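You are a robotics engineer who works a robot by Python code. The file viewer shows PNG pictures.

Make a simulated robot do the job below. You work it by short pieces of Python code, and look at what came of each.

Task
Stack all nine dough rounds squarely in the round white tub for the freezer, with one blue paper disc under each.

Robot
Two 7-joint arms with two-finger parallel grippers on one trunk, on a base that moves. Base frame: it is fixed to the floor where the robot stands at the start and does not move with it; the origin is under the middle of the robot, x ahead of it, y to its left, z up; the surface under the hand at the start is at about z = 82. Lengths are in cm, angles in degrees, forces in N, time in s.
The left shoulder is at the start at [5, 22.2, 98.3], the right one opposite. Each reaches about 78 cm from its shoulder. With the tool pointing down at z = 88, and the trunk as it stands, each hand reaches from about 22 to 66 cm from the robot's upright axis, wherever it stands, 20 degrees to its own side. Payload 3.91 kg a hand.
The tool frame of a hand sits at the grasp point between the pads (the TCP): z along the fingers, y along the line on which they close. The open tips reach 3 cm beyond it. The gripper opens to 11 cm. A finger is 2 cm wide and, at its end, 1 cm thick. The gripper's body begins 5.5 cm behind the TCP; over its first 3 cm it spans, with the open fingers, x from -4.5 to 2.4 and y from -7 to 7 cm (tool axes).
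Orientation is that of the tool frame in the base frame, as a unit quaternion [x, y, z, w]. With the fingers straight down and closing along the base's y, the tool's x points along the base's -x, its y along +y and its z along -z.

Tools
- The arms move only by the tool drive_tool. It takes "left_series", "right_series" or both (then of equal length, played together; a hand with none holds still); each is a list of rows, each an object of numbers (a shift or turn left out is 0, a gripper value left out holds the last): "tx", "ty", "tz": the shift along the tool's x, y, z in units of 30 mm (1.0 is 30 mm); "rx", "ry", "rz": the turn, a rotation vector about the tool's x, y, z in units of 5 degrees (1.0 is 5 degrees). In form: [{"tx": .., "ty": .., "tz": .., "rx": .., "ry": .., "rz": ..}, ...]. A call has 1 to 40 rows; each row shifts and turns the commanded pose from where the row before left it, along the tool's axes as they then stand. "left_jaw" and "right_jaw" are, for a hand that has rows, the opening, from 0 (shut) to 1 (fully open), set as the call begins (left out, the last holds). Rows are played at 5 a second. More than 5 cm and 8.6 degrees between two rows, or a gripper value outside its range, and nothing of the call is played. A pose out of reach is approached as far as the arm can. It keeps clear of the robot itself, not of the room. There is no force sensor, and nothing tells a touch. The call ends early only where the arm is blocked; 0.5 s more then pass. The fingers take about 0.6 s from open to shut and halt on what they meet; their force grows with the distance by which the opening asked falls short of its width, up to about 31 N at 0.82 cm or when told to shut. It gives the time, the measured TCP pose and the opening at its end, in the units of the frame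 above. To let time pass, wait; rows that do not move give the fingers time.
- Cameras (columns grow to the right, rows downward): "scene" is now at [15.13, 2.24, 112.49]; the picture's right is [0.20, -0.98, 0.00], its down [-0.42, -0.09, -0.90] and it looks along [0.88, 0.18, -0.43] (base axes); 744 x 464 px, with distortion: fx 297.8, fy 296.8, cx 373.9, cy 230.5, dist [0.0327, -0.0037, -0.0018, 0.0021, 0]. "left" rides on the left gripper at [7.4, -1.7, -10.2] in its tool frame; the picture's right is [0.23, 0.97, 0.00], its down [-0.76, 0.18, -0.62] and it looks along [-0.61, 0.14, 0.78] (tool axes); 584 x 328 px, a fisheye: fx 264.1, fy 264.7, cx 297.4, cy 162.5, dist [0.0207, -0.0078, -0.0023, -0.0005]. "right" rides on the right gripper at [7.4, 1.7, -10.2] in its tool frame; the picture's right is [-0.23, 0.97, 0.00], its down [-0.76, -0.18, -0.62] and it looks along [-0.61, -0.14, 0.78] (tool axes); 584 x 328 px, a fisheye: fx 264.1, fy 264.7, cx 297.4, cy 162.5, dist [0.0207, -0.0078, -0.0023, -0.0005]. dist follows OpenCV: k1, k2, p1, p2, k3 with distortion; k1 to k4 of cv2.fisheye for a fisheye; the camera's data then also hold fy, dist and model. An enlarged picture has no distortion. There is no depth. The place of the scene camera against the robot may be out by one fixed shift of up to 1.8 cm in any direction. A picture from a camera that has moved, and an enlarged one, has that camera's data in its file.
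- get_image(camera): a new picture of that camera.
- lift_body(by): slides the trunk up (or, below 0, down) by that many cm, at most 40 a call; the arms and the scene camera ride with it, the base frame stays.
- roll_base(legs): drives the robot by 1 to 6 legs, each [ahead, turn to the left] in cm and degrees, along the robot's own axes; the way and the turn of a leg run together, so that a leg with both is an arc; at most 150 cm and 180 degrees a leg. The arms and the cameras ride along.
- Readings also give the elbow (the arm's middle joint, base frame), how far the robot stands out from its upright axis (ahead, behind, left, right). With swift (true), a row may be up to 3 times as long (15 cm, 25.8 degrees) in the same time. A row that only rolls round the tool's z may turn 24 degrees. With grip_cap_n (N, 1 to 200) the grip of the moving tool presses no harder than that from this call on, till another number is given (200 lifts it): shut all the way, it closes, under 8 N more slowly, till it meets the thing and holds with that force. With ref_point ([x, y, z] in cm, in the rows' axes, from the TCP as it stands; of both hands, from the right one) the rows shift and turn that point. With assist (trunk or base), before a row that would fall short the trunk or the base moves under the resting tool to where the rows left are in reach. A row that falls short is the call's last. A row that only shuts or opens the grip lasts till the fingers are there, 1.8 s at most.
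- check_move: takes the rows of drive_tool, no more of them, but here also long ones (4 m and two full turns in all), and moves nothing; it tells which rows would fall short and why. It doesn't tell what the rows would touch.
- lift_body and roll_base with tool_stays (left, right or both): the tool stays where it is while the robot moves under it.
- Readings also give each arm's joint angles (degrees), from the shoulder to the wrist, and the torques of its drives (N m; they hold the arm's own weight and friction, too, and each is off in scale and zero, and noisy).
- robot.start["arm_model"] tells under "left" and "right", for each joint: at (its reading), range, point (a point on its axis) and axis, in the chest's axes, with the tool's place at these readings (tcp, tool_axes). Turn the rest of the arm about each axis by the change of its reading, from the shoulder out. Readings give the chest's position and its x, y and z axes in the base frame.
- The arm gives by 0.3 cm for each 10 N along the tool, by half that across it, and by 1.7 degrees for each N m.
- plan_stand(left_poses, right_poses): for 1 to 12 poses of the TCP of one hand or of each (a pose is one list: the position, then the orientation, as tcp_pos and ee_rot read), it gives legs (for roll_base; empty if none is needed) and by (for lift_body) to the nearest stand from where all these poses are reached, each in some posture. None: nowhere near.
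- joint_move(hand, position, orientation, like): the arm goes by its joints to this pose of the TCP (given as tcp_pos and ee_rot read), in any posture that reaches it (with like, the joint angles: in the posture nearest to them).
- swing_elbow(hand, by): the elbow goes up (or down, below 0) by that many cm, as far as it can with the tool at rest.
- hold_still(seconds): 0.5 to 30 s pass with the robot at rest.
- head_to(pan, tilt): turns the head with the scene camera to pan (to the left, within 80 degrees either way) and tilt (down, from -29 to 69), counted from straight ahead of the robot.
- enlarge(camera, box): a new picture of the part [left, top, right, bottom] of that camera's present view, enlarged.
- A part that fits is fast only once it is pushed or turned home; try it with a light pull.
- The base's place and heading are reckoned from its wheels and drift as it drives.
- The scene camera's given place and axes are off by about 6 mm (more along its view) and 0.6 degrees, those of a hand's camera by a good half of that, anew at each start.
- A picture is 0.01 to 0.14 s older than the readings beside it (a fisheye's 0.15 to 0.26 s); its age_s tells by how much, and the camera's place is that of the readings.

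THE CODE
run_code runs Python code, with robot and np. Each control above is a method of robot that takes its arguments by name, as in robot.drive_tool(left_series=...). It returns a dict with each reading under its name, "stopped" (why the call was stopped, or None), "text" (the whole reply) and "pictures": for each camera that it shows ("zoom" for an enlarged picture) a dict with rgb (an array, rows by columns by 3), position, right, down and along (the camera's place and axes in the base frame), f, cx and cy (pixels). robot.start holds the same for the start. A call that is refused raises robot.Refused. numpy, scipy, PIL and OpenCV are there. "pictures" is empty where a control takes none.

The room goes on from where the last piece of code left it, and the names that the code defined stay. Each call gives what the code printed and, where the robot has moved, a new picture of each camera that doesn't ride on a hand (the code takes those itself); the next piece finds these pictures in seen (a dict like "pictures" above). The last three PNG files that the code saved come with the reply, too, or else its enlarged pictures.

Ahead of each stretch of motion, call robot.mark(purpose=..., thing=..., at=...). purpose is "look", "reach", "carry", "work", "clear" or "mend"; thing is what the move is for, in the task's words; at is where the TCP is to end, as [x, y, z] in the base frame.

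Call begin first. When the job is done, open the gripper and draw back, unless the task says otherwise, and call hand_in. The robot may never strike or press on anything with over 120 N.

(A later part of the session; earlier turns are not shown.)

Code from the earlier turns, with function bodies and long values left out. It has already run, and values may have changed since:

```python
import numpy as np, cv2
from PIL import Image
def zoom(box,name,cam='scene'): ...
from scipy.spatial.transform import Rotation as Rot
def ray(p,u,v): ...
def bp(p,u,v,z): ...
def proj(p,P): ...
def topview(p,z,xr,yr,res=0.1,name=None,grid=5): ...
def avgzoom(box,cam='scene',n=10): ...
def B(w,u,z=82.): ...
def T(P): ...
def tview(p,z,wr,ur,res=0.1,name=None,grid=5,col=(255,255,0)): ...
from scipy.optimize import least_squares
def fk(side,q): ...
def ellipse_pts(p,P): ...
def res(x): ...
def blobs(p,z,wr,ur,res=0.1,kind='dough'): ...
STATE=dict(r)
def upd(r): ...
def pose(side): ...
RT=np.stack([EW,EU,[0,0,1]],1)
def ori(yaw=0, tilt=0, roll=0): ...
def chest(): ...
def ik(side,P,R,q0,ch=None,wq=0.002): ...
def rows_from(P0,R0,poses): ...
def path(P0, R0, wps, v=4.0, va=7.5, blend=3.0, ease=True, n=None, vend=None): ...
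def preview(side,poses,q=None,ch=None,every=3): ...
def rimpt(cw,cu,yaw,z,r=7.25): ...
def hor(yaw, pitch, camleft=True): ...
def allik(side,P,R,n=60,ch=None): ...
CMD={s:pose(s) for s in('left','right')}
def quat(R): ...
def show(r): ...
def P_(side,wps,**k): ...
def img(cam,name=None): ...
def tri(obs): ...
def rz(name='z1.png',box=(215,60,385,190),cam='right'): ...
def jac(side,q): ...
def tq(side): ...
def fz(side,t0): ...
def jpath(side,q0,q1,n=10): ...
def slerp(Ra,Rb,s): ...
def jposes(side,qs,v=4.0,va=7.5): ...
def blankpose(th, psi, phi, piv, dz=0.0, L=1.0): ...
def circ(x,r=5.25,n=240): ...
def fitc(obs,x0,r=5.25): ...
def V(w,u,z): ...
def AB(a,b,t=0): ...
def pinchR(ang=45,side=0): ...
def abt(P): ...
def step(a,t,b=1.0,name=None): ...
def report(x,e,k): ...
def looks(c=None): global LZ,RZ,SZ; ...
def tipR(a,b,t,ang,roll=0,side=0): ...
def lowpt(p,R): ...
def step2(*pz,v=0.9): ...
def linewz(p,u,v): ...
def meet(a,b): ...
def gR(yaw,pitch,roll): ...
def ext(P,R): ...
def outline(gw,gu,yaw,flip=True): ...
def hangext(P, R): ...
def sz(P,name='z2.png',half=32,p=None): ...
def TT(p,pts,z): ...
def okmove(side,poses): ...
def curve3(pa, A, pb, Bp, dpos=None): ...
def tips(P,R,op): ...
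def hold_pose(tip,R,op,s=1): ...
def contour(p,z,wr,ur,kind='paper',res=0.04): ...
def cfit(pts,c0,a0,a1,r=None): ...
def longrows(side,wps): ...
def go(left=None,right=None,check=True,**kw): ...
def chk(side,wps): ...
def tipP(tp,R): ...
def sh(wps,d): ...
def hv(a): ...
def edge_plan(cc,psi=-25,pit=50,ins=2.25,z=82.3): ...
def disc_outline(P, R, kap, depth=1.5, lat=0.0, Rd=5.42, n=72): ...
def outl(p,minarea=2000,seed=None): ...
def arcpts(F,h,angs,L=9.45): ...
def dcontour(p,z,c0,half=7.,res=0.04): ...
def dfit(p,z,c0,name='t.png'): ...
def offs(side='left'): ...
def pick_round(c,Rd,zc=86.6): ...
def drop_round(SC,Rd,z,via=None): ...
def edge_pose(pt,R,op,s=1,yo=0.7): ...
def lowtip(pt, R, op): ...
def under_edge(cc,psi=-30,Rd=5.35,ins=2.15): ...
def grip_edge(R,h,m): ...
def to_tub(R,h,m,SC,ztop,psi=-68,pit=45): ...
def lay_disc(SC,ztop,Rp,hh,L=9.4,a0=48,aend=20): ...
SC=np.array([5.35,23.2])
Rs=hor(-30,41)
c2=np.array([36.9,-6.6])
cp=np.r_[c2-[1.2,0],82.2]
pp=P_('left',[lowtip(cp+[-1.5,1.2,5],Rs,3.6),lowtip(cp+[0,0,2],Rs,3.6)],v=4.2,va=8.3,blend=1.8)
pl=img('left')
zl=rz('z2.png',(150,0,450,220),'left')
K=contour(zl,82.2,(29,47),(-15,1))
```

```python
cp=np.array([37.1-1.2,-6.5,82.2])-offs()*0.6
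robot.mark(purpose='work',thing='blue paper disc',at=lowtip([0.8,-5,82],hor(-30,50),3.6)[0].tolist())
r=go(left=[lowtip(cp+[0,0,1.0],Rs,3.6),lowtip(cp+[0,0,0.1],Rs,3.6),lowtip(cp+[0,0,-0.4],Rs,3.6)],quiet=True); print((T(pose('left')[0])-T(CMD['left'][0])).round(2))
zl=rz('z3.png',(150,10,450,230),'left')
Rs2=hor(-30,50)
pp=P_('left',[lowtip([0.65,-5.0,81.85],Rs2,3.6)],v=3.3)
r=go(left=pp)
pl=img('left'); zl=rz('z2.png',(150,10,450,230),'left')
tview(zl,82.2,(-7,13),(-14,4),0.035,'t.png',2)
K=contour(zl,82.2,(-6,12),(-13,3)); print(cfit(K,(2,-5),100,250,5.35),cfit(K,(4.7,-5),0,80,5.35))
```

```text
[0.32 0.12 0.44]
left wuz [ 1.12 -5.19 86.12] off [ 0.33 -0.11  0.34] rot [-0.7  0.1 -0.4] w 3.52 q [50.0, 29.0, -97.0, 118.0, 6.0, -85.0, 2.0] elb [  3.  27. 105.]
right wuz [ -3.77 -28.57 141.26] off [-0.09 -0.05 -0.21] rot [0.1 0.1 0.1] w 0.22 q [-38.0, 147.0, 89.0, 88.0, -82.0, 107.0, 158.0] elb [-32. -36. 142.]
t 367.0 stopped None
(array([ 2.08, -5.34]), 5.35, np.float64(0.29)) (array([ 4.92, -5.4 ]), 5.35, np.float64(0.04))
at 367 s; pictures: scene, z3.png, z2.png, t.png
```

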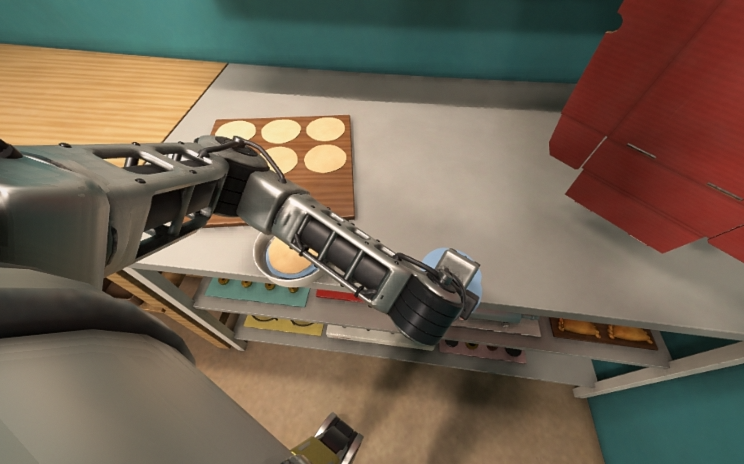

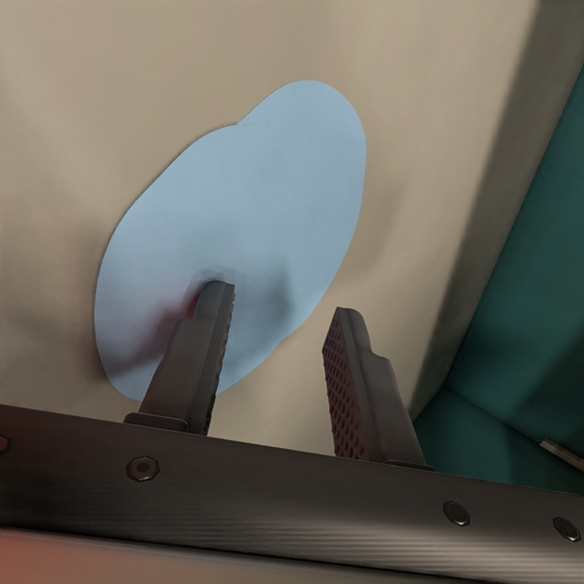

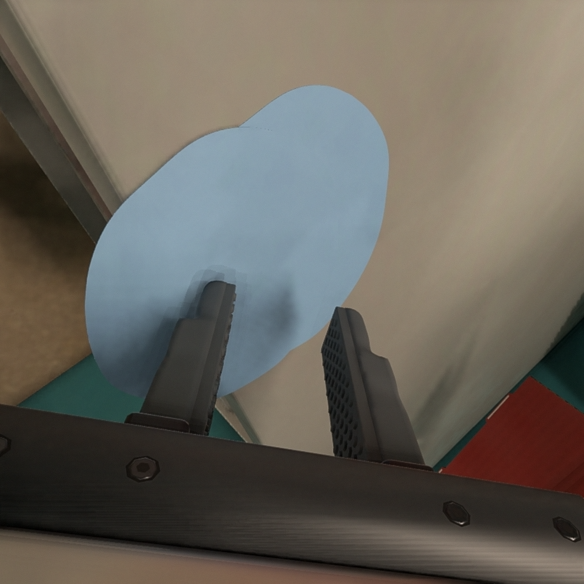

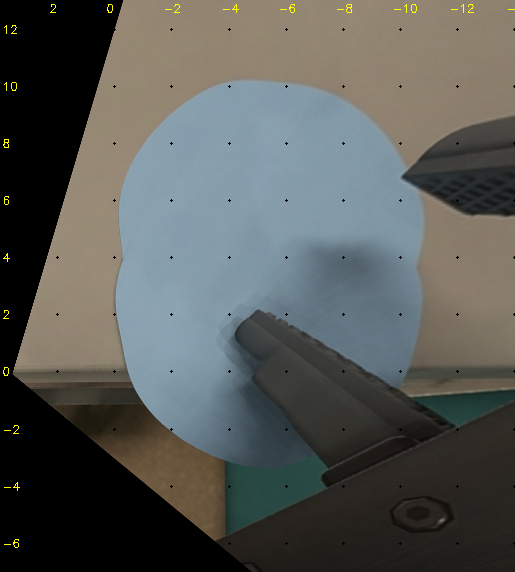

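```python
def under_edge(cc,psi=-30,Rd=5.35,ins=1.95,z=82.0):
    R=hor(psi,50); h=hv(psi); m=np.array([cc[0],cc[1],z])-(Rd-ins)*h-offs()*0.7
    P,Rr_=CMD['left']; m0=T(P+3*Rr_[:,2])
    pp=[tipP(m0+[0,0,0.7],R)]+path(*tipP(m0+[0,0,0.7],R),[tipP(m0+[0,0,1.6]-1.0*h,R),tipP(m-1.6*h+[0,0,3.0],R),tipP(m-1.1*h+[0,0,0.2],R),tipP(m,R)],v=2.0,blend=0.6)
    robot.mark(purpose='reach',thing='blue paper disc',at=pp[-1][0].tolist())
    r=go(left=pp,quiet=True); return R,h,m
R,h,m=under_edge((2.0,-5.35))
zl=rz('z3.png',(200,50,390,210),'left')
grip_edge(R,h,m)
SC=np.array([5.35,23.1])
pp,Rp,hh,m2=to_tub(R,h,m,SC,83.9)
r=go(left=pp,lj=0)
pl=img('left'); zs=sz(B(5,23,86),'z1.png',40); zl=rz('z2.png',(110,0,350,210),'left')
```

```text
13 every row is in reach
left wuz [ 4.37 25.3  95.68] off [-0.12  0.05  0.06] rot [-0.   0.1 -0.1] w 0.14 q [67.0, 114.0, -106.0, 131.0, 120.0, -20.0, -153.0] elb [-18.  53. 126.]
right wuz [ -3.74 -28.59 141.24] off [-0.06 -0.07 -0.23] rot [0.1 0.1 0.1] w 0.22 q [-38.0, 147.0, 89.0, 88.0, -82.0, 107.0, 158.0] elb [-32. -36. 142.]
t 373.0 stopped None
at 373 s; pictures: scene, z3.png, z1.png, z2.png
```

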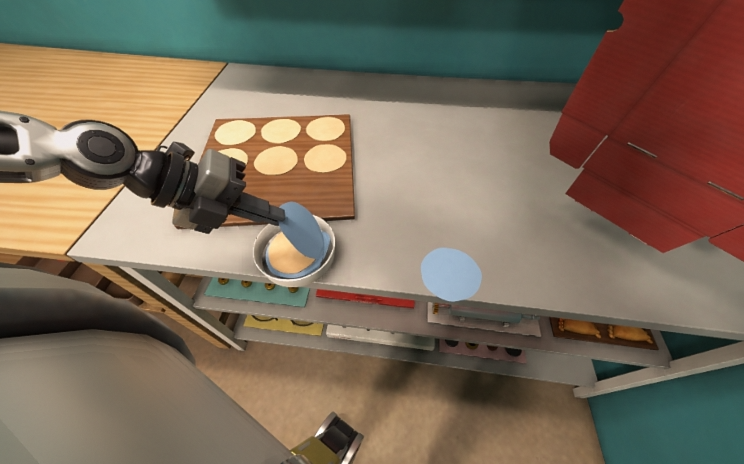

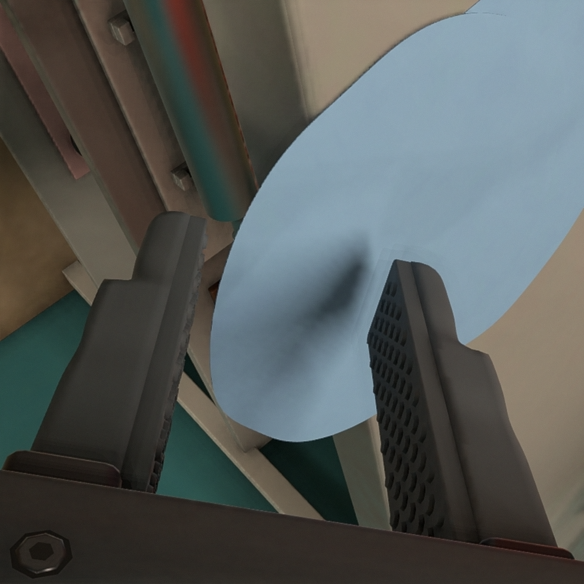

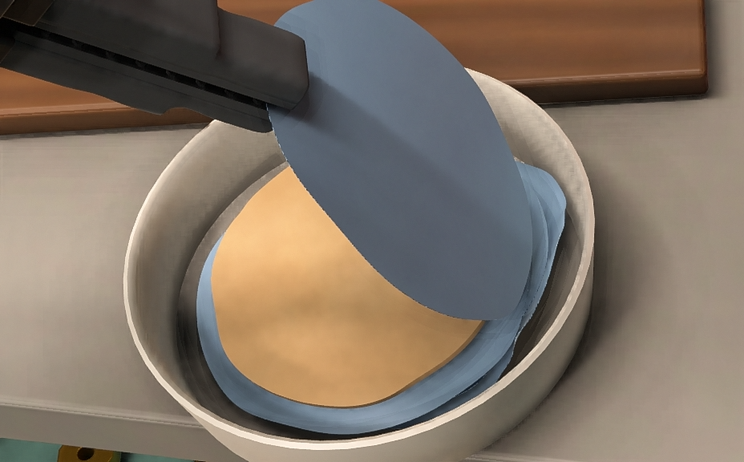

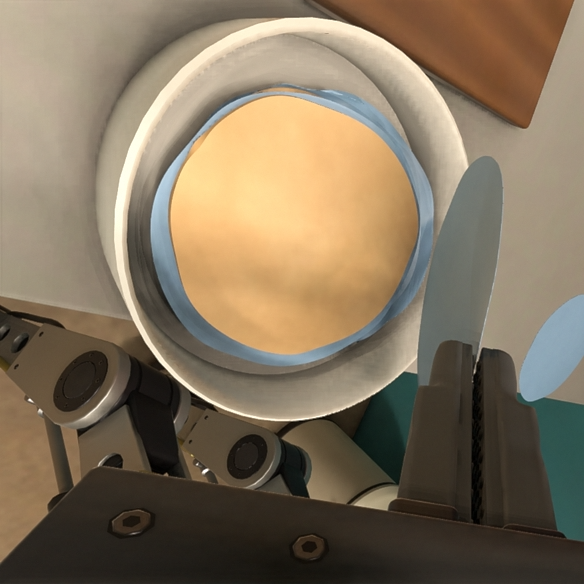

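```python
DS=V(0.45,-0.45,0)
def fitn(obs,c0,n0,r):
    def mk(x):
        n=np.array(n0)+x[3]*e1+x[4]*e2; n/=np.linalg.norm(n); a=np.cross(n,e1); a/=np.linalg.norm(a); b=np.cross(n,a); t=np.linspace(0,2*np.pi,200)
        return x[:3]+r*(np.cos(t)[:,None]*a+np.sin(t)[:,None]*b),n
    e1=np.cross(n0,[0.3,0.5,0.1]); e1/=np.linalg.norm(e1); e2=np.cross(n0,e1)
    def f(x):
        Pq,_=mk(x); out=[]
        for p,pts in obs:
            uv=proj(p,Pq); A=uv[:-1]; D=uv[1:]-A
            for q in pts:
                t=np.clip(((q-A)*D).sum(1)/(D*D).sum(1),0,1); out.append(np.linalg.norm(A+t[:,None]*D-q,axis=1).min())
        return out
    s=least_squares(f,np.r_[c0,0,0]); return s.x[:3],mk(s.x)[1],np.sqrt(np.mean(s.fun**2))
def adj(z): z=dict(z); z['position']=np.array(z['position'])+DS; return z
def held(zs,A,zl,Bq,droop=15):
    P,Rr_=pose('left'); dv=Rr_@np.array([0,-np.sin(np.radians(droop)),np.cos(np.radians(droop))]); tip=P+3*Rr_[:,2]
    c,n,e=fitn([(adj(zs),np.array(A,float)),(zl,np.array(Bq,float))],tip+4.2*dv,np.cross(dv,Rr_[:,0]),5.35)
    v=T(c)-T(tip); hh_=RT.T@Rr_[:,2]; hh_[2]=0; hh_/=np.linalg.norm(hh_); lt_=np.array([-hh_[1],hh_[0],0])
    a=np.degrees(np.arctan2(-v[2],v@hh_)); L=np.hypot(v[2],v@hh_)+5.35
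    print('centre',T(c).round(2),'slope',round(a,1),'L',round(L,2),'lat',round(v@lt_,2),'err',round(e,1)); return a,L,v@lt_
a0,L,lat=held(zs,[(285,12),(400,10),(465,68),(515,160),(533,250),(515,315),(470,318),(400,290),(340,230),(290,165)],zl,[(420,370),(424,280),(448,205),(470,163),(490,157),(503,200),(496,280),(482,340)])
c,n,e=fitn([(adj(zs),np.array([(285,168),(225,230),(211,290),(235,370),(290,400),(350,408),(420,380),(470,335)],float)),(zl,np.array([(170,215),(195,150),(240,103),(290,96),(360,118),(410,175),(415,250),(380,310),(330,347),(270,352),(210,322),(180,280)],float))],B(5.3,23,84),np.array([0,0,1.]),5.03); print(T(c).round(2),(RT.T@n).round(2),e)
```

```text
centre [ 6.19 20.74 89.38] slope 56.3 L 10.38 lat -0.03 err 5.0
[ 5.47 23.44 83.88] [-0.08  0.09  0.99] 2.3030244662780155
at 373 s; pictures: none, as the robot has not moved
```

```python
SC=np.array([5.35,23.25]); Rp2=hor(-68,48)
def lay_disc(SC,zF,Rp,Rp2,hh,L=10.1,a0=57,aend=15,lat=0):
    F=np.r_[SC,0]+5.35*hh+[0,0,zF]-offs()-lat*np.array([-hh[1],hh[0],0])
    pts=arcpts(F,hh,(a0,(a0+aend)/2+4,aend),L)
    pp=P_('left',[tipP(pts[0],Rp),tipP(pts[1],Rp),tipP(pts[2],Rp2)],v=1.9,blend=0.8)
    r=go(left=pp,quiet=True); return pts[-1]
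mE=lay_disc(SC,84.4,Rp,Rp2,hh); print(mE.round(2),STATE['left_joint angles'])
zs=sz(B(5,23,85),'z1.png',40); zl=rz('z2.png',(150,0,390,210),'left')
```

```text
[ 3.81 27.28 87.01] [79.2, 113.3, -126.3, 121.9, 124.7, -19.9, -167.9]
at 375 s; pictures: scene, z1.png, z2.png
```

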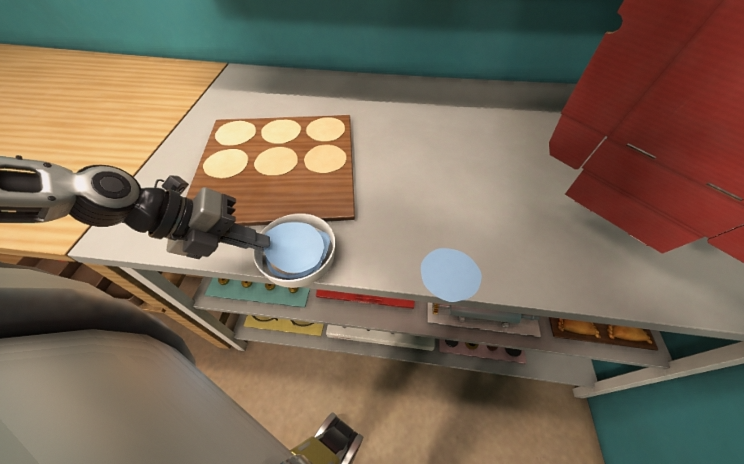

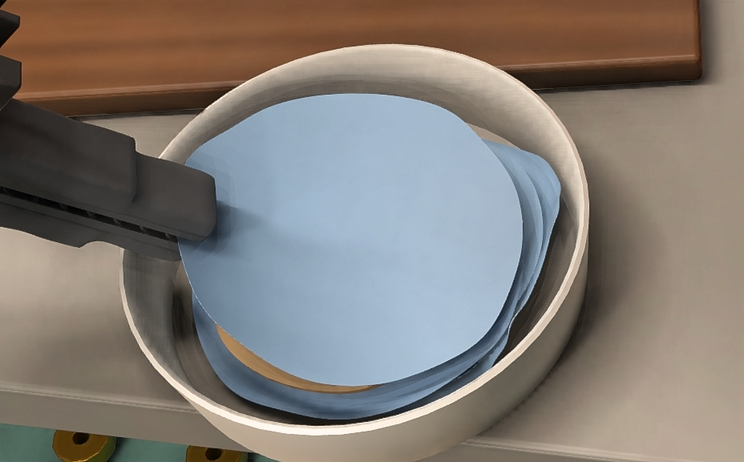

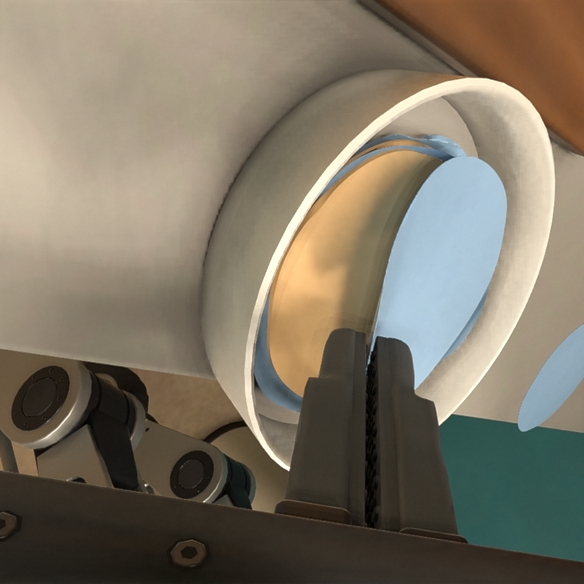

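```python
def release_to_round(mE,hh,c0,yaw=-90,psi=-68):
    robot.mark(purpose='clear',thing='blue paper disc',at=tipP(mE-1.6*hh+[0,0,3.2],hor(psi,65))[0].tolist())
    r=go(left=[CMD['left']],lj=1.5,quiet=True)
    r=go(left=P_('left',[tipP(mE-0.8*hh+[0,0,0.7],hor(psi,55)),tipP(mE-1.4*hh+[0,0,3.0],hor(psi,63))],v=1.6,va=7.5,blend=0.5),quiet=True)
    z1=sz(B(5,23,85),'z1.png',40); z2=rz('z2.png',(150,0,390,210),'left')
    Rd=ori(yaw,0); robot.mark(purpose='reach',thing='dough round',at=B(*c0,86.5).tolist())
    pp=P_('left',[(B(*c0,92),Rd),(B(*c0,89.8),Rd)],v=4,va=8.3,blend=1.2)
    r=go(left=pp,lj=7)
    return Rd,z1,z2
c0=np.array([31.5,23.8])
Rd,zs,zl=release_to_round(mE,hh,c0)
pl=img('left'); c,e=dfit(pl,83.5,c0); print(c,e)
```

```text
left wuz [31.57 24.12 89.86] off [0.07 0.32 0.06] rot [ 0.2  0.  -0.2] w 7.01 q [69.0, 49.0, -78.0, 51.0, 82.0, -78.0, -63.0] elb [  6.  35. 115.]
right wuz [ -3.58 -28.61 141.36] off [ 0.1  -0.09 -0.11] rot [0.1 0.1 0.1] w 0.22 q [-38.0, 146.0, 89.0, 88.0, -82.0, 107.0, 158.0] elb [-32. -36. 143.]
t 379.5 stopped None
[31.3  23.91] 0.27
at 379 s; pictures: scene, z1.png, z2.png, t.png
```

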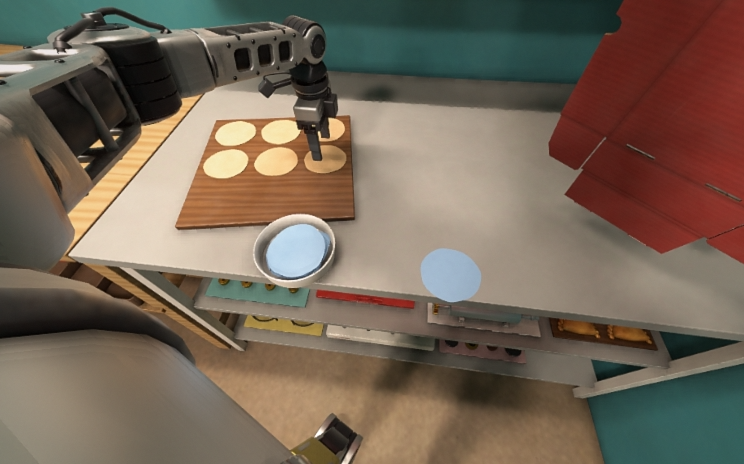

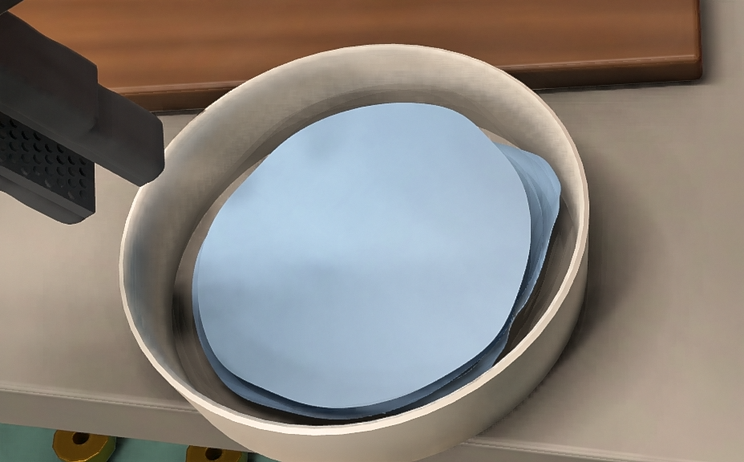

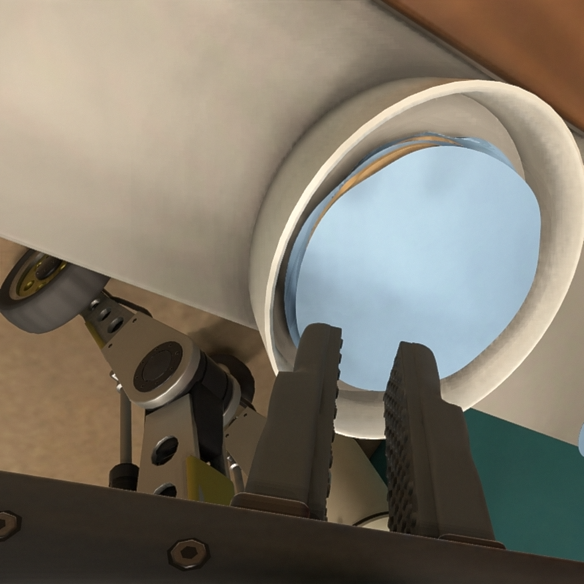

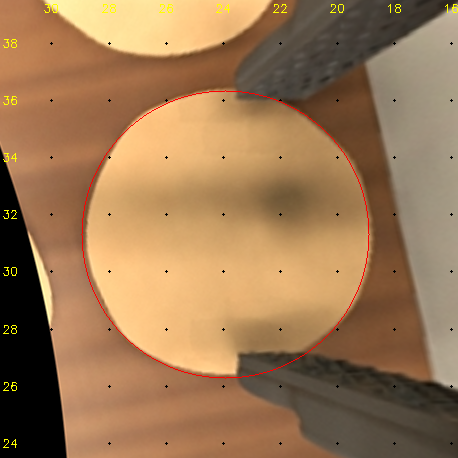

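```python
g=pick_round(c,Rd)
def carry_round(g,Rd,SC,z,yaw=-48):
    Rd2=ori(yaw,0); robot.mark(purpose='carry',thing='dough round',at=B(*SC,z).tolist())
    gg=SC-np.array([0.05,0.15]); dv=(gg-g)/np.linalg.norm(gg-g)
    pp=P_('left',[(B(*(g+1.3*dv),91.5),Rd),(B(*(g*0.4+gg*0.6),z+0.6),slerp(Rd,Rd2,0.6) if False else Rot.from_matrix([Rd,Rd2]).mean([0.4,0.6]).as_matrix()),(B(*gg,z),Rd2)],v=3.5,blend=2)
    r=go(left=pp,quiet=True); print(T(pose('left')[0]).round(2),STATE['left_width'])
SC=np.array([5.35,23.25])
carry_round(g,Rd,SC,92.4)
pl=img('left'); zl=rz('z2.png',(160,0,440,210),'left'); zs=sz(B(5,23,87),'z1.png',40)
```

```text
pressed [31.3  23.93 86.6 ]
5.63
0.49 [31.47 23.68 86.7 ]
[ 5.35 23.15 92.4 ] 0.41
at 386 s; pictures: scene, z3.png, z2.png, z1.png
```

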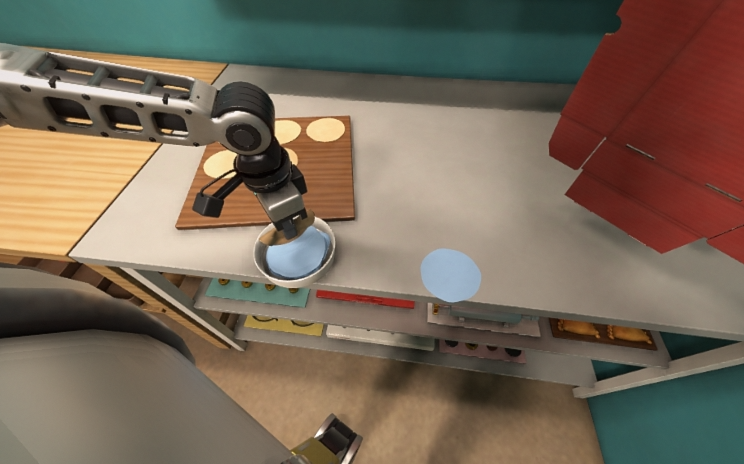

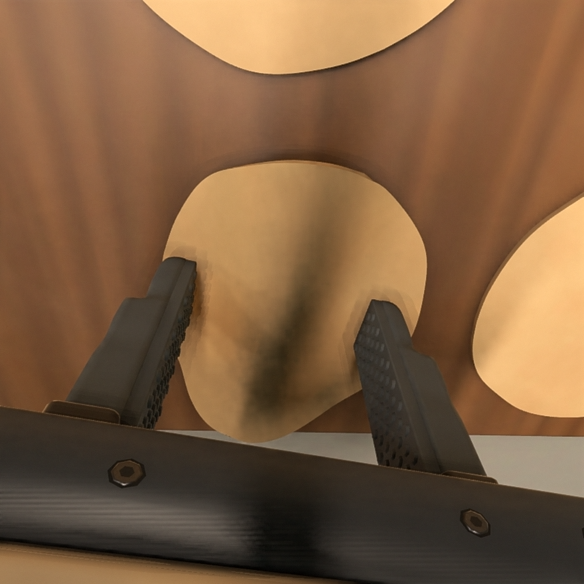

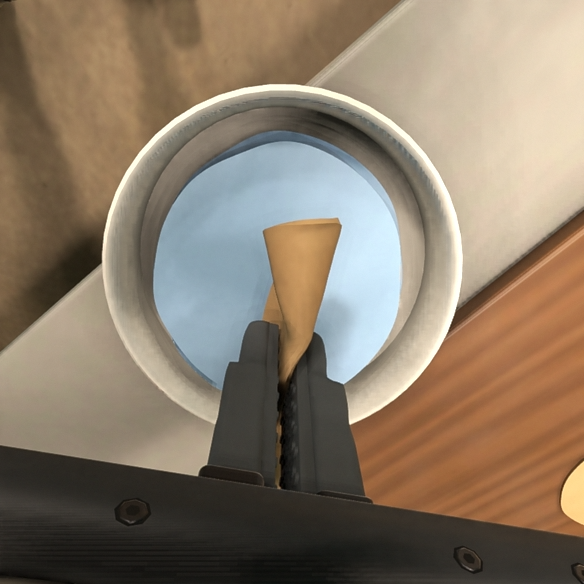

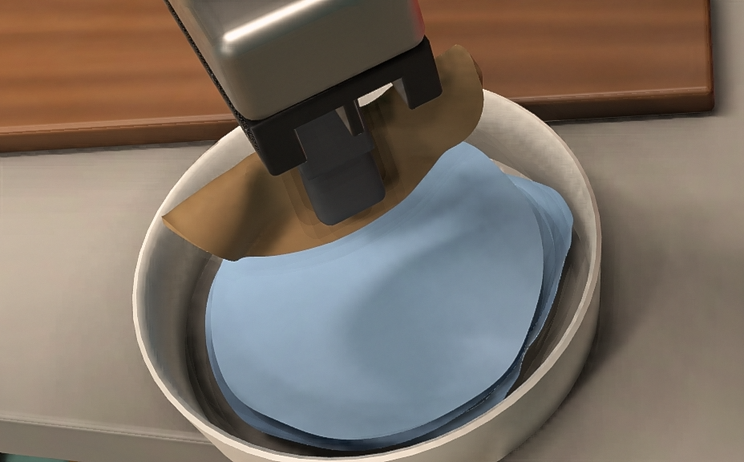

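```python
robot.mark(purpose='clear',thing='dough round',at=B(*SC,92.4).tolist())
r=go(left=[CMD['left']]*2,lj=5,quiet=True)
pl=img('left'); print(dfit(pl,84.1,SC)); zs=sz(B(5,23,85),'z1.png',36); zl=rz('z2.png',(170,10,400,200),'left')
```

```text
(array([ 5.47, 22.86]), np.float64(0.28))
at 387 s; pictures: scene, t.png, z1.png, z2.png
```

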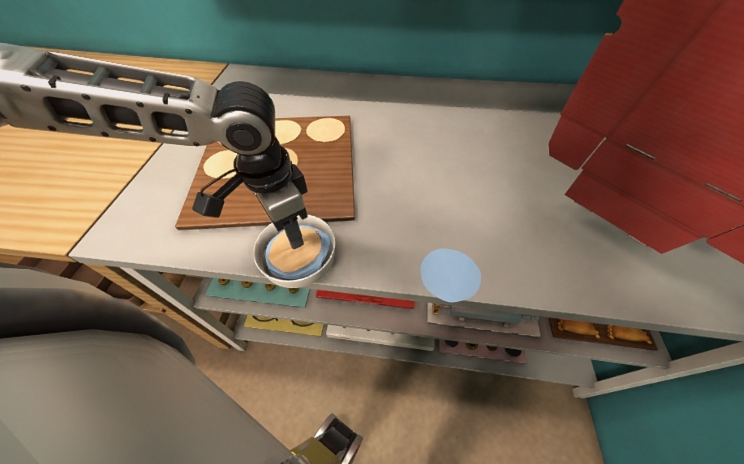

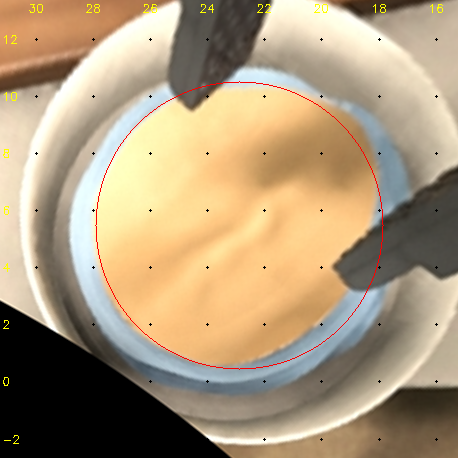

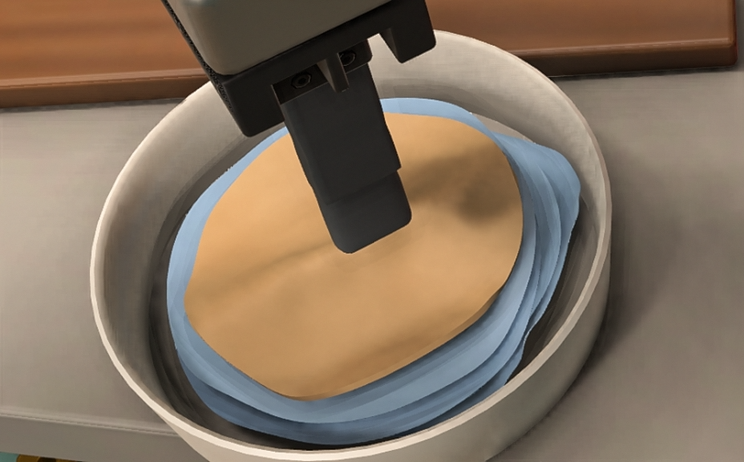

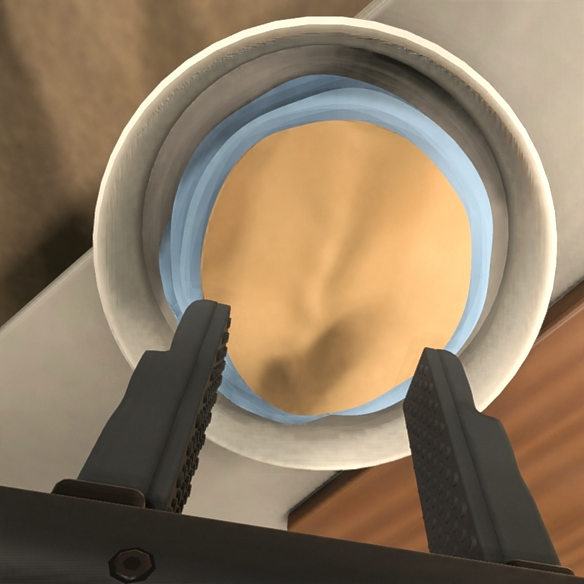

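```python
Rs=hor(-30,50); c1=np.array([4.9,-5.4]); cp=np.r_[c1-[1.2,0],82.15]
robot.mark(purpose='reach',thing='blue paper disc',at=lowtip(cp,Rs,3.6)[0].tolist())
pp=P_('left',[lowtip(cp+[1,2,5],Rs,3.6),lowtip(cp+[0,0,1.8],Rs,3.6)],v=4.2,va=8.3,blend=1.8)
print([(T(P+3*Rr_[:,2]).round(1).tolist(),float(lowpt(P,Rr_))) for P,Rr_ in pp])
r=go(left=pp,lj=3.6)
zl=rz('z2.png',(150,0,450,220),'left')
K=contour(zl,82.2,(-3,13),(-13,3)); c1,_,e=cfit(K,c1,0,360,5.35); print(c1,e)
if e<0.3:
    cp=np.r_[c1-[1.2,0],82.15]-offs()*0.6
    robot.mark(purpose='work',thing='blue paper disc',at=lowtip([0.65,c1[1],82],Rs,3.6)[0].tolist())
    pp=[lowtip(cp+[0,0,0.7],Rs,3.6),lowtip(cp+[0,0,-0.3],Rs,3.6)]; pp+=path(*pp[-1],[lowtip([0.6,cp[1],81.85],Rs,3.6)],v=1.6)
    r=go(left=pp)
    zl=rz('z2.png',(150,10,450,230),'left'); tview(zl,82.2,(-7,11),(-14,4),0.035,'t.png',2)
    K=contour(zl,82.2,(-6,10),(-13,3)); c1,_,e=cfit(K,(2,-5.3),0,360,5.35); print(c1,e)
```

```text
[([5.4, 22.3, 89.4], 97.7), ([5.5, 20.0, 89.3], 97.1), ([5.7, 17.5, 89.2], 96.4), ([5.8, 14.9, 89.1], 95.7), ([6.0, 12.2, 89.0], 95.0), ([6.1, 9.6, 88.9], 94.2), ([6.2, 6.9, 88.9], 93.5), ([6.4, 4.2, 88.9], 92.8), ([6.4, 1.5, 88.8], 92.1), ([6.5, -1.2, 88.8], 91.5), ([6.5, -3.9, 88.7], 90.8), ([5.8, -5.8, 86.6], 88.6), ([5.5, -6.4, 85.6], 87.6)]
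left wuz [ 4.1  -5.57 87.95] off [ 0.25 -0.08  0.07] rot [ 0.5 -0.  -0.2] w 3.65 q [61.0, 30.0, -102.0, 117.0, 15.0, -81.0, 5.0] elb [  5.  26. 109.]
right wuz [ -3.66 -28.6  141.38] off [ 0.02 -0.08 -0.09] rot [0. 0. 0.] w 0.22 q [-38.0, 147.0, 89.0, 88.0, -82.0, 107.0, 158.0] elb [-32. -37. 143.]
t 390.0 stopped None
[ 5.04 -5.5 ] 0.16
left wuz [ 1.09 -5.69 86.13] off [ 0.35 -0.16  0.35] rot [ 0.1  0.1 -0.5] w 3.58 q [58.0, 27.0, -104.0, 117.0, 10.0, -84.0, 9.0] elb [  4.  25. 107.]
right wuz [ -3.69 -28.57 141.39] off [-0.01 -0.05 -0.08] rot [0. 0. 0.] w 0.22 q [-38.0, 147.0, 89.0, 88.0, -82.0, 107.0, 158.0] elb [-32. -36. 143.]
t 391.5 stopped None
[ 1.95 -5.44] 0.18
at 392 s; pictures: scene, z2.png, t.png
```

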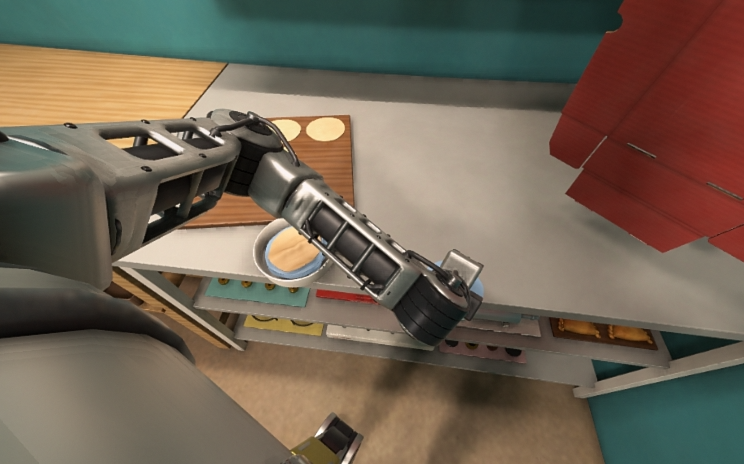

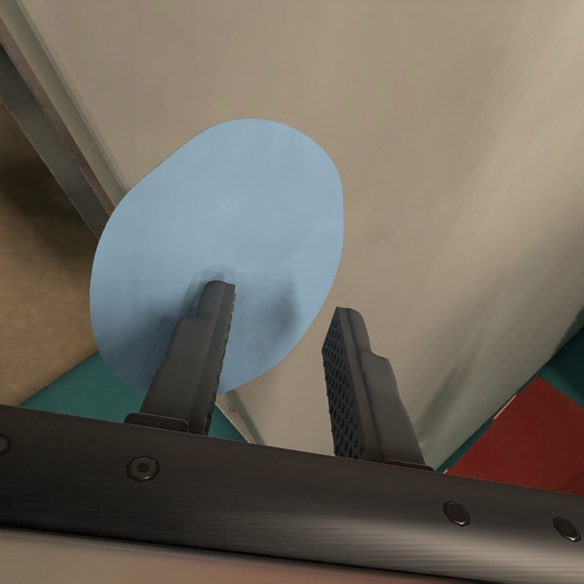

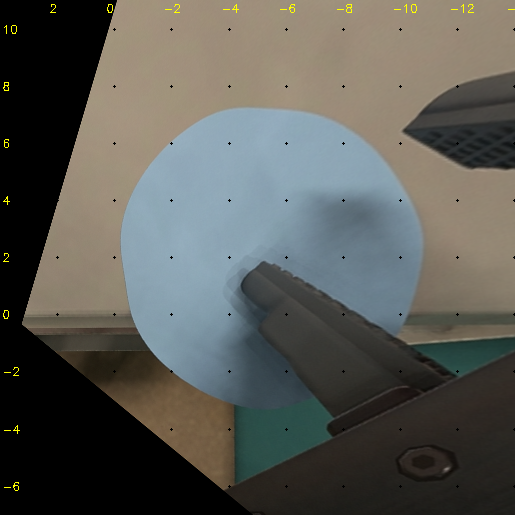

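```python
R,h,m=under_edge((2.0,-5.45))
zl=rz('z3.png',(200,50,390,210),'left')
grip_edge(R,h,m)
SC=np.array([5.4,23.1])
pp,Rp,hh,m2=to_tub(R,h,m,SC,84.2)
r=go(left=pp,lj=0)
pl=img('left'); zs=sz(B(5,23,87),'z1.png',40); zl=rz('z2.png',(110,0,350,210),'left')
```

```text
13 every row is in reach
left wuz [ 4.63 25.31 96.2 ] off [0.1  0.06 0.28] rot [ 0.2  0.4 -0.2] w 0.02 q [75.0, 115.0, -110.0, 131.0, 113.0, -24.0, -146.0] elb [-19.  54. 124.]
right wuz [ -3.67 -28.57 141.41] off [ 0.01 -0.05 -0.06] rot [0. 0. 0.] w 0.22 q [-38.0, 147.0, 89.0, 88.0, -82.0, 107.0, 158.0] elb [-32. -36. 143.]
t 397.3 stopped None
at 398 s; pictures: scene, z3.png, z1.png, z2.png
```

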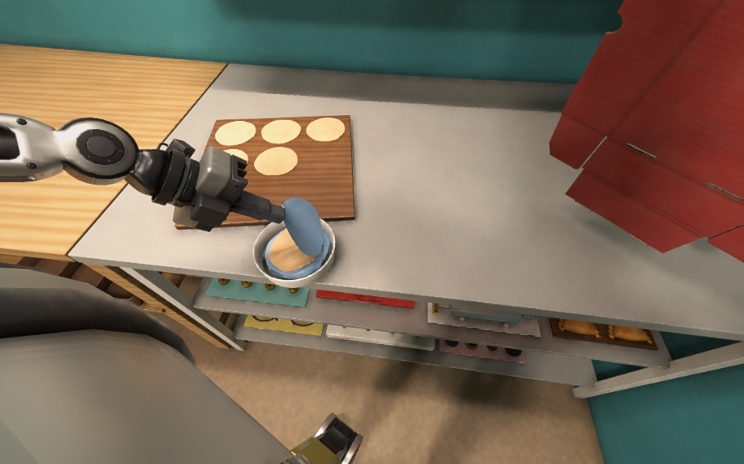

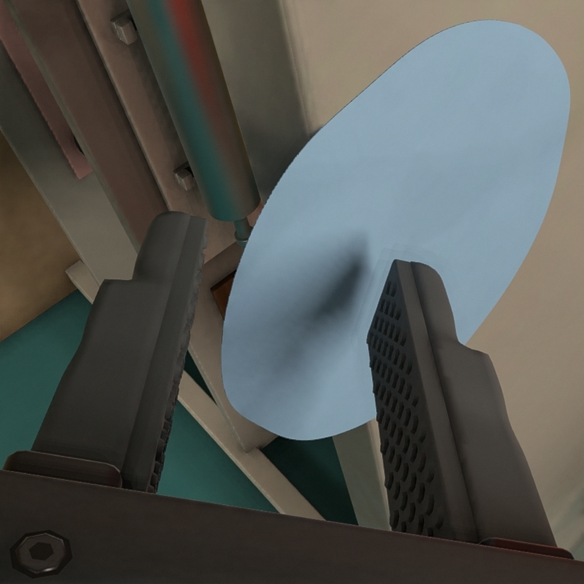

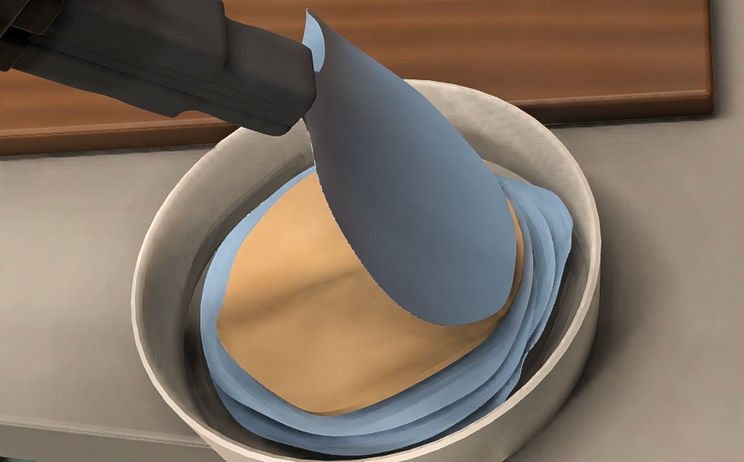

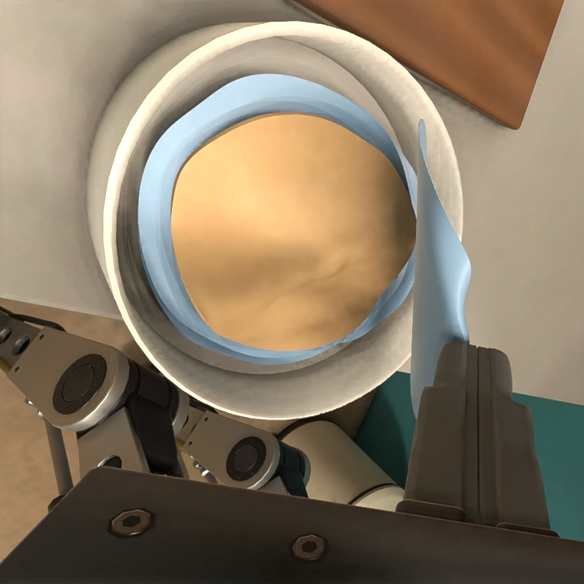

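```python
a=tview(zl,84.1,(-3,14),(14,32),0.035,None,2); b=tview(adj(zs),84.1,(-3,14),(14,32),0.035,None,2); Image.fromarray(np.hstack([a,b])).save('t.png')
z4=rz('z2.png',(250,20,350,130),'left'); z5=sz(B(5.5,23,92.5),'z1.png',16)
print(STATE['left_width'])
```

```text
0.02
at 402 s; pictures: t.png, z2.png, z1.png
```

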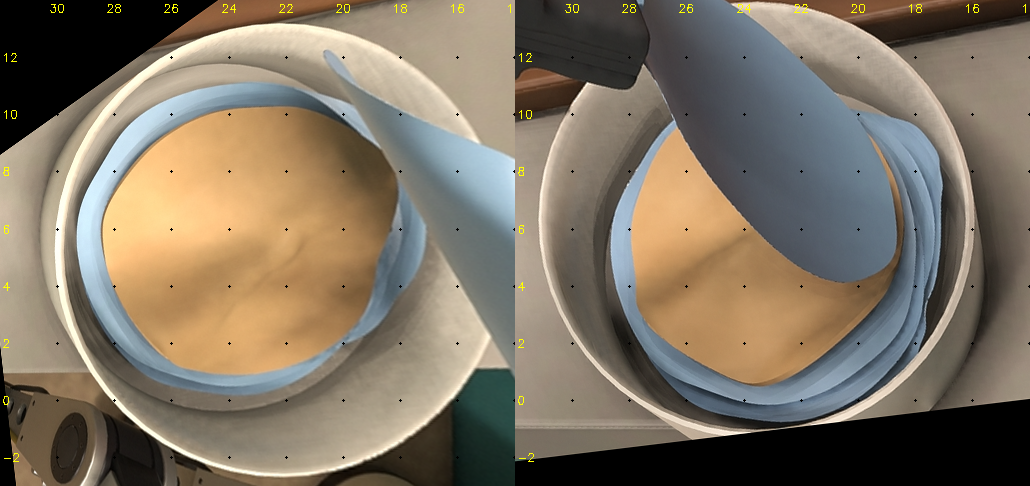

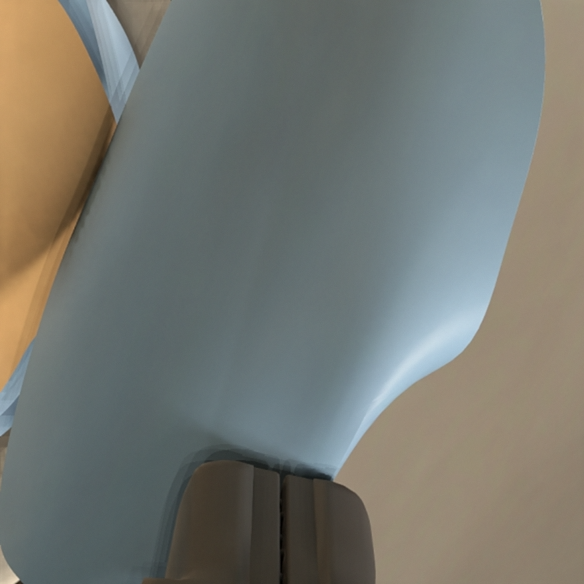

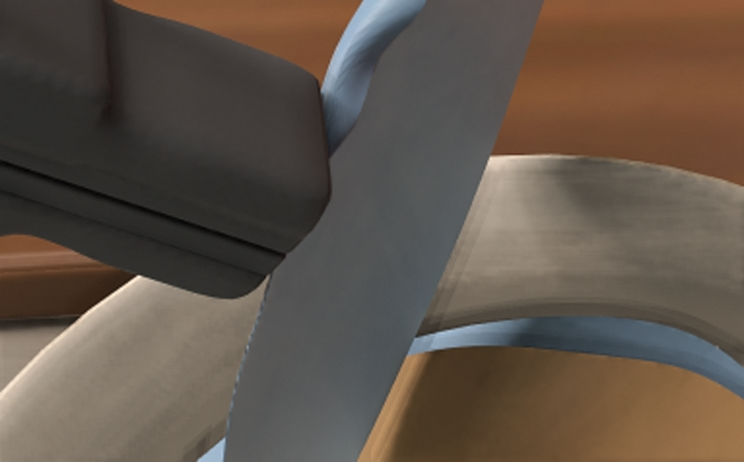

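```python
zs=sz(B(5,23,87),None,40); 
h9=hv(-88); F=np.r_[SC,0]+5.3*h9+[0,0,84.4]-offs()
pts=arcpts(F,h9,(67,55,42),10.5)
print(np.round(pts,1))
pp=P_('left',[tipP(pts[0]+[0,0,0.2],Rp),tipP(pts[1],Rp),tipP(pts[2],Rp)],v=1.6,blend=0.6)
r=go(left=pp)
pl=img('left'); zs=sz(B(5,23,86),'z1.png',40); zl=rz('z2.png',(110,0,350,210),'left')
```

```text
[[ 5.3 21.8 94.1]
 [ 5.3 23.8 93. ]
 [ 5.2 25.5 91.4]]
left wuz [ 4.4  27.62 93.76] off [-0.02  0.12  0.21] rot [ 0.2  0.3 -0.1] w 0.02 q [80.0, 116.0, -119.0, 126.0, 120.0, -25.0, -159.0] elb [-20.  54. 123.]
right wuz [ -3.68 -28.57 141.41] off [-0.   -0.05 -0.06] rot [0. 0. 0.] w 0.22 q [-38.0, 147.0, 89.0, 88.0, -82.0, 107.0, 158.0] elb [-32. -36. 143.]
t 408.0 stopped None
at 409 s; pictures: scene, z1.png, z2.png
```

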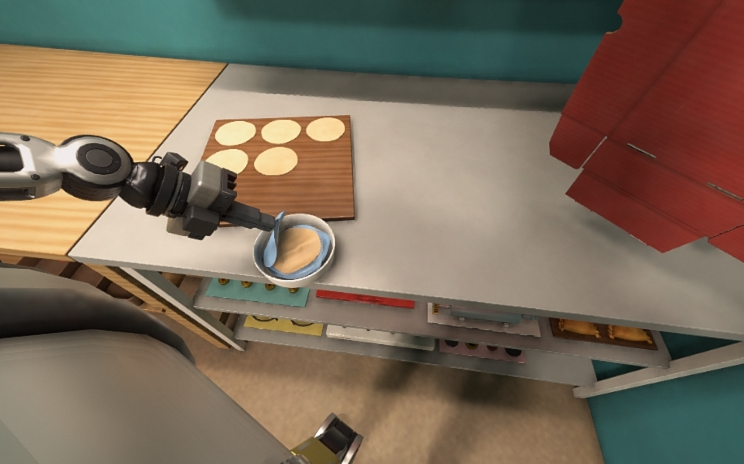

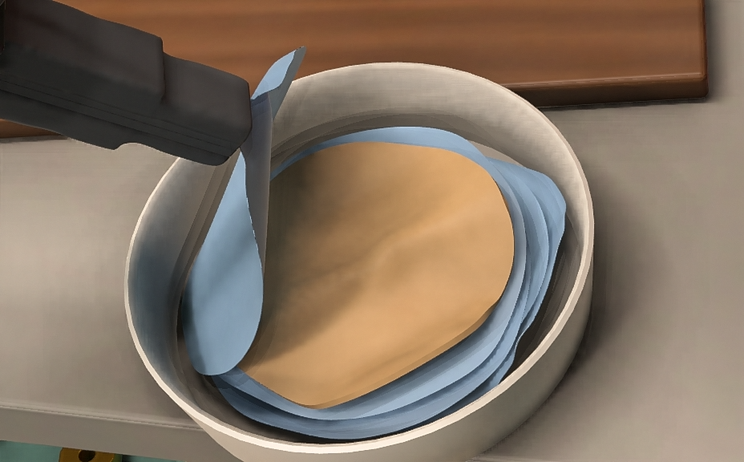

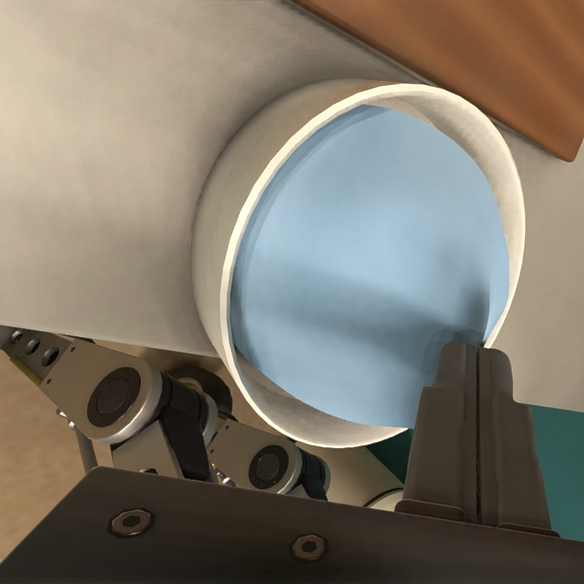

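```python
zs=sz(B(5,23,86),'z1.png',40); zl=rz('z2.png',(110,0,350,210),'left')
A=np.array([(303,47),(270,75),(240,150),(205,225),(184,300),(195,360),(215,376),(250,345),(264,280)],float)
Bq=np.array([(370,105),(420,120),(470,155),(500,210),(508,270),(495,325),(410,428),(340,417),(280,380),(235,330),(240,270),(280,185),(325,130)],float)
c,n,e=fitn([(adj(zs),A),(zl,Bq)],B(5,27,88),V(0.2,0.9,0.3)/np.linalg.norm([0.2,0.9,0.3]),5.35); n=RT.T@n; print(T(c).round(2),n.round(2),e)
dn=np.array([0,0,-1.])+n*n[2]; dn/=np.linalg.norm(dn); print('lowest',(T(c)+5.35*dn).round(2),'tips',T(pose('left')[0]+3*pose('left')[1][:,2]).round(2))
```

```text
[ 5.3  26.24 86.82] [-0.17  0.82  0.54] 11.463149715586317
lowest [ 4.72 29.1  82.33] tips [ 5.21 25.67 91.63]
at 413 s; pictures: z1.png, z2.png
```

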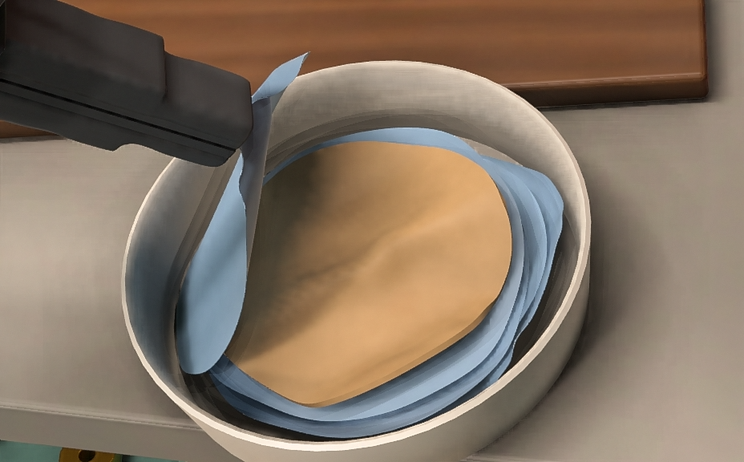

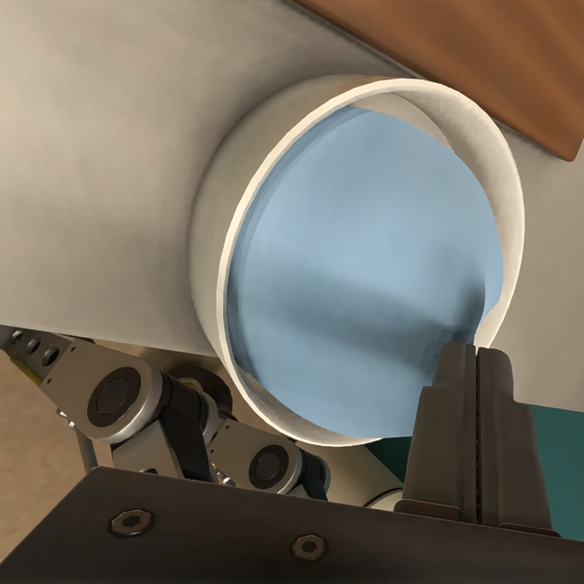

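```python
o_=offs()+np.array([0,0,0.2])
pp=P_('left',[tipP(np.array([5.5,23.6,93.2])-o_,Rp),tipP(np.array([5.8,21.0,91.6])-o_,Rp),tipP(np.array([6.1,19.0,88.6])-o_,Rp)],v=1.8,blend=0.8)
r=go(left=pp)
pl=img('left'); zs=sz(B(5,23,86),'z1.png',40); zl=rz('z2.png',(110,0,350,210),'left')
```

```text
left wuz [ 5.51 20.73 90.65] off [ 0.19 -0.12  0.13] rot [ 0.3  0.1 -0.2] w 0.02 q [64.0, 98.0, -111.0, 127.0, 85.0, -8.0, -117.0] elb [-11.  52. 123.]
right wuz [ -3.66 -28.57 141.4 ] off [ 0.02 -0.06 -0.07] rot [0. 0. 0.] w 0.22 q [-38.0, 147.0, 89.0, 88.0, -82.0, 107.0, 158.0] elb [-32. -36. 143.]
t 418.7 stopped None
at 419 s; pictures: scene, z1.png, z2.png
```

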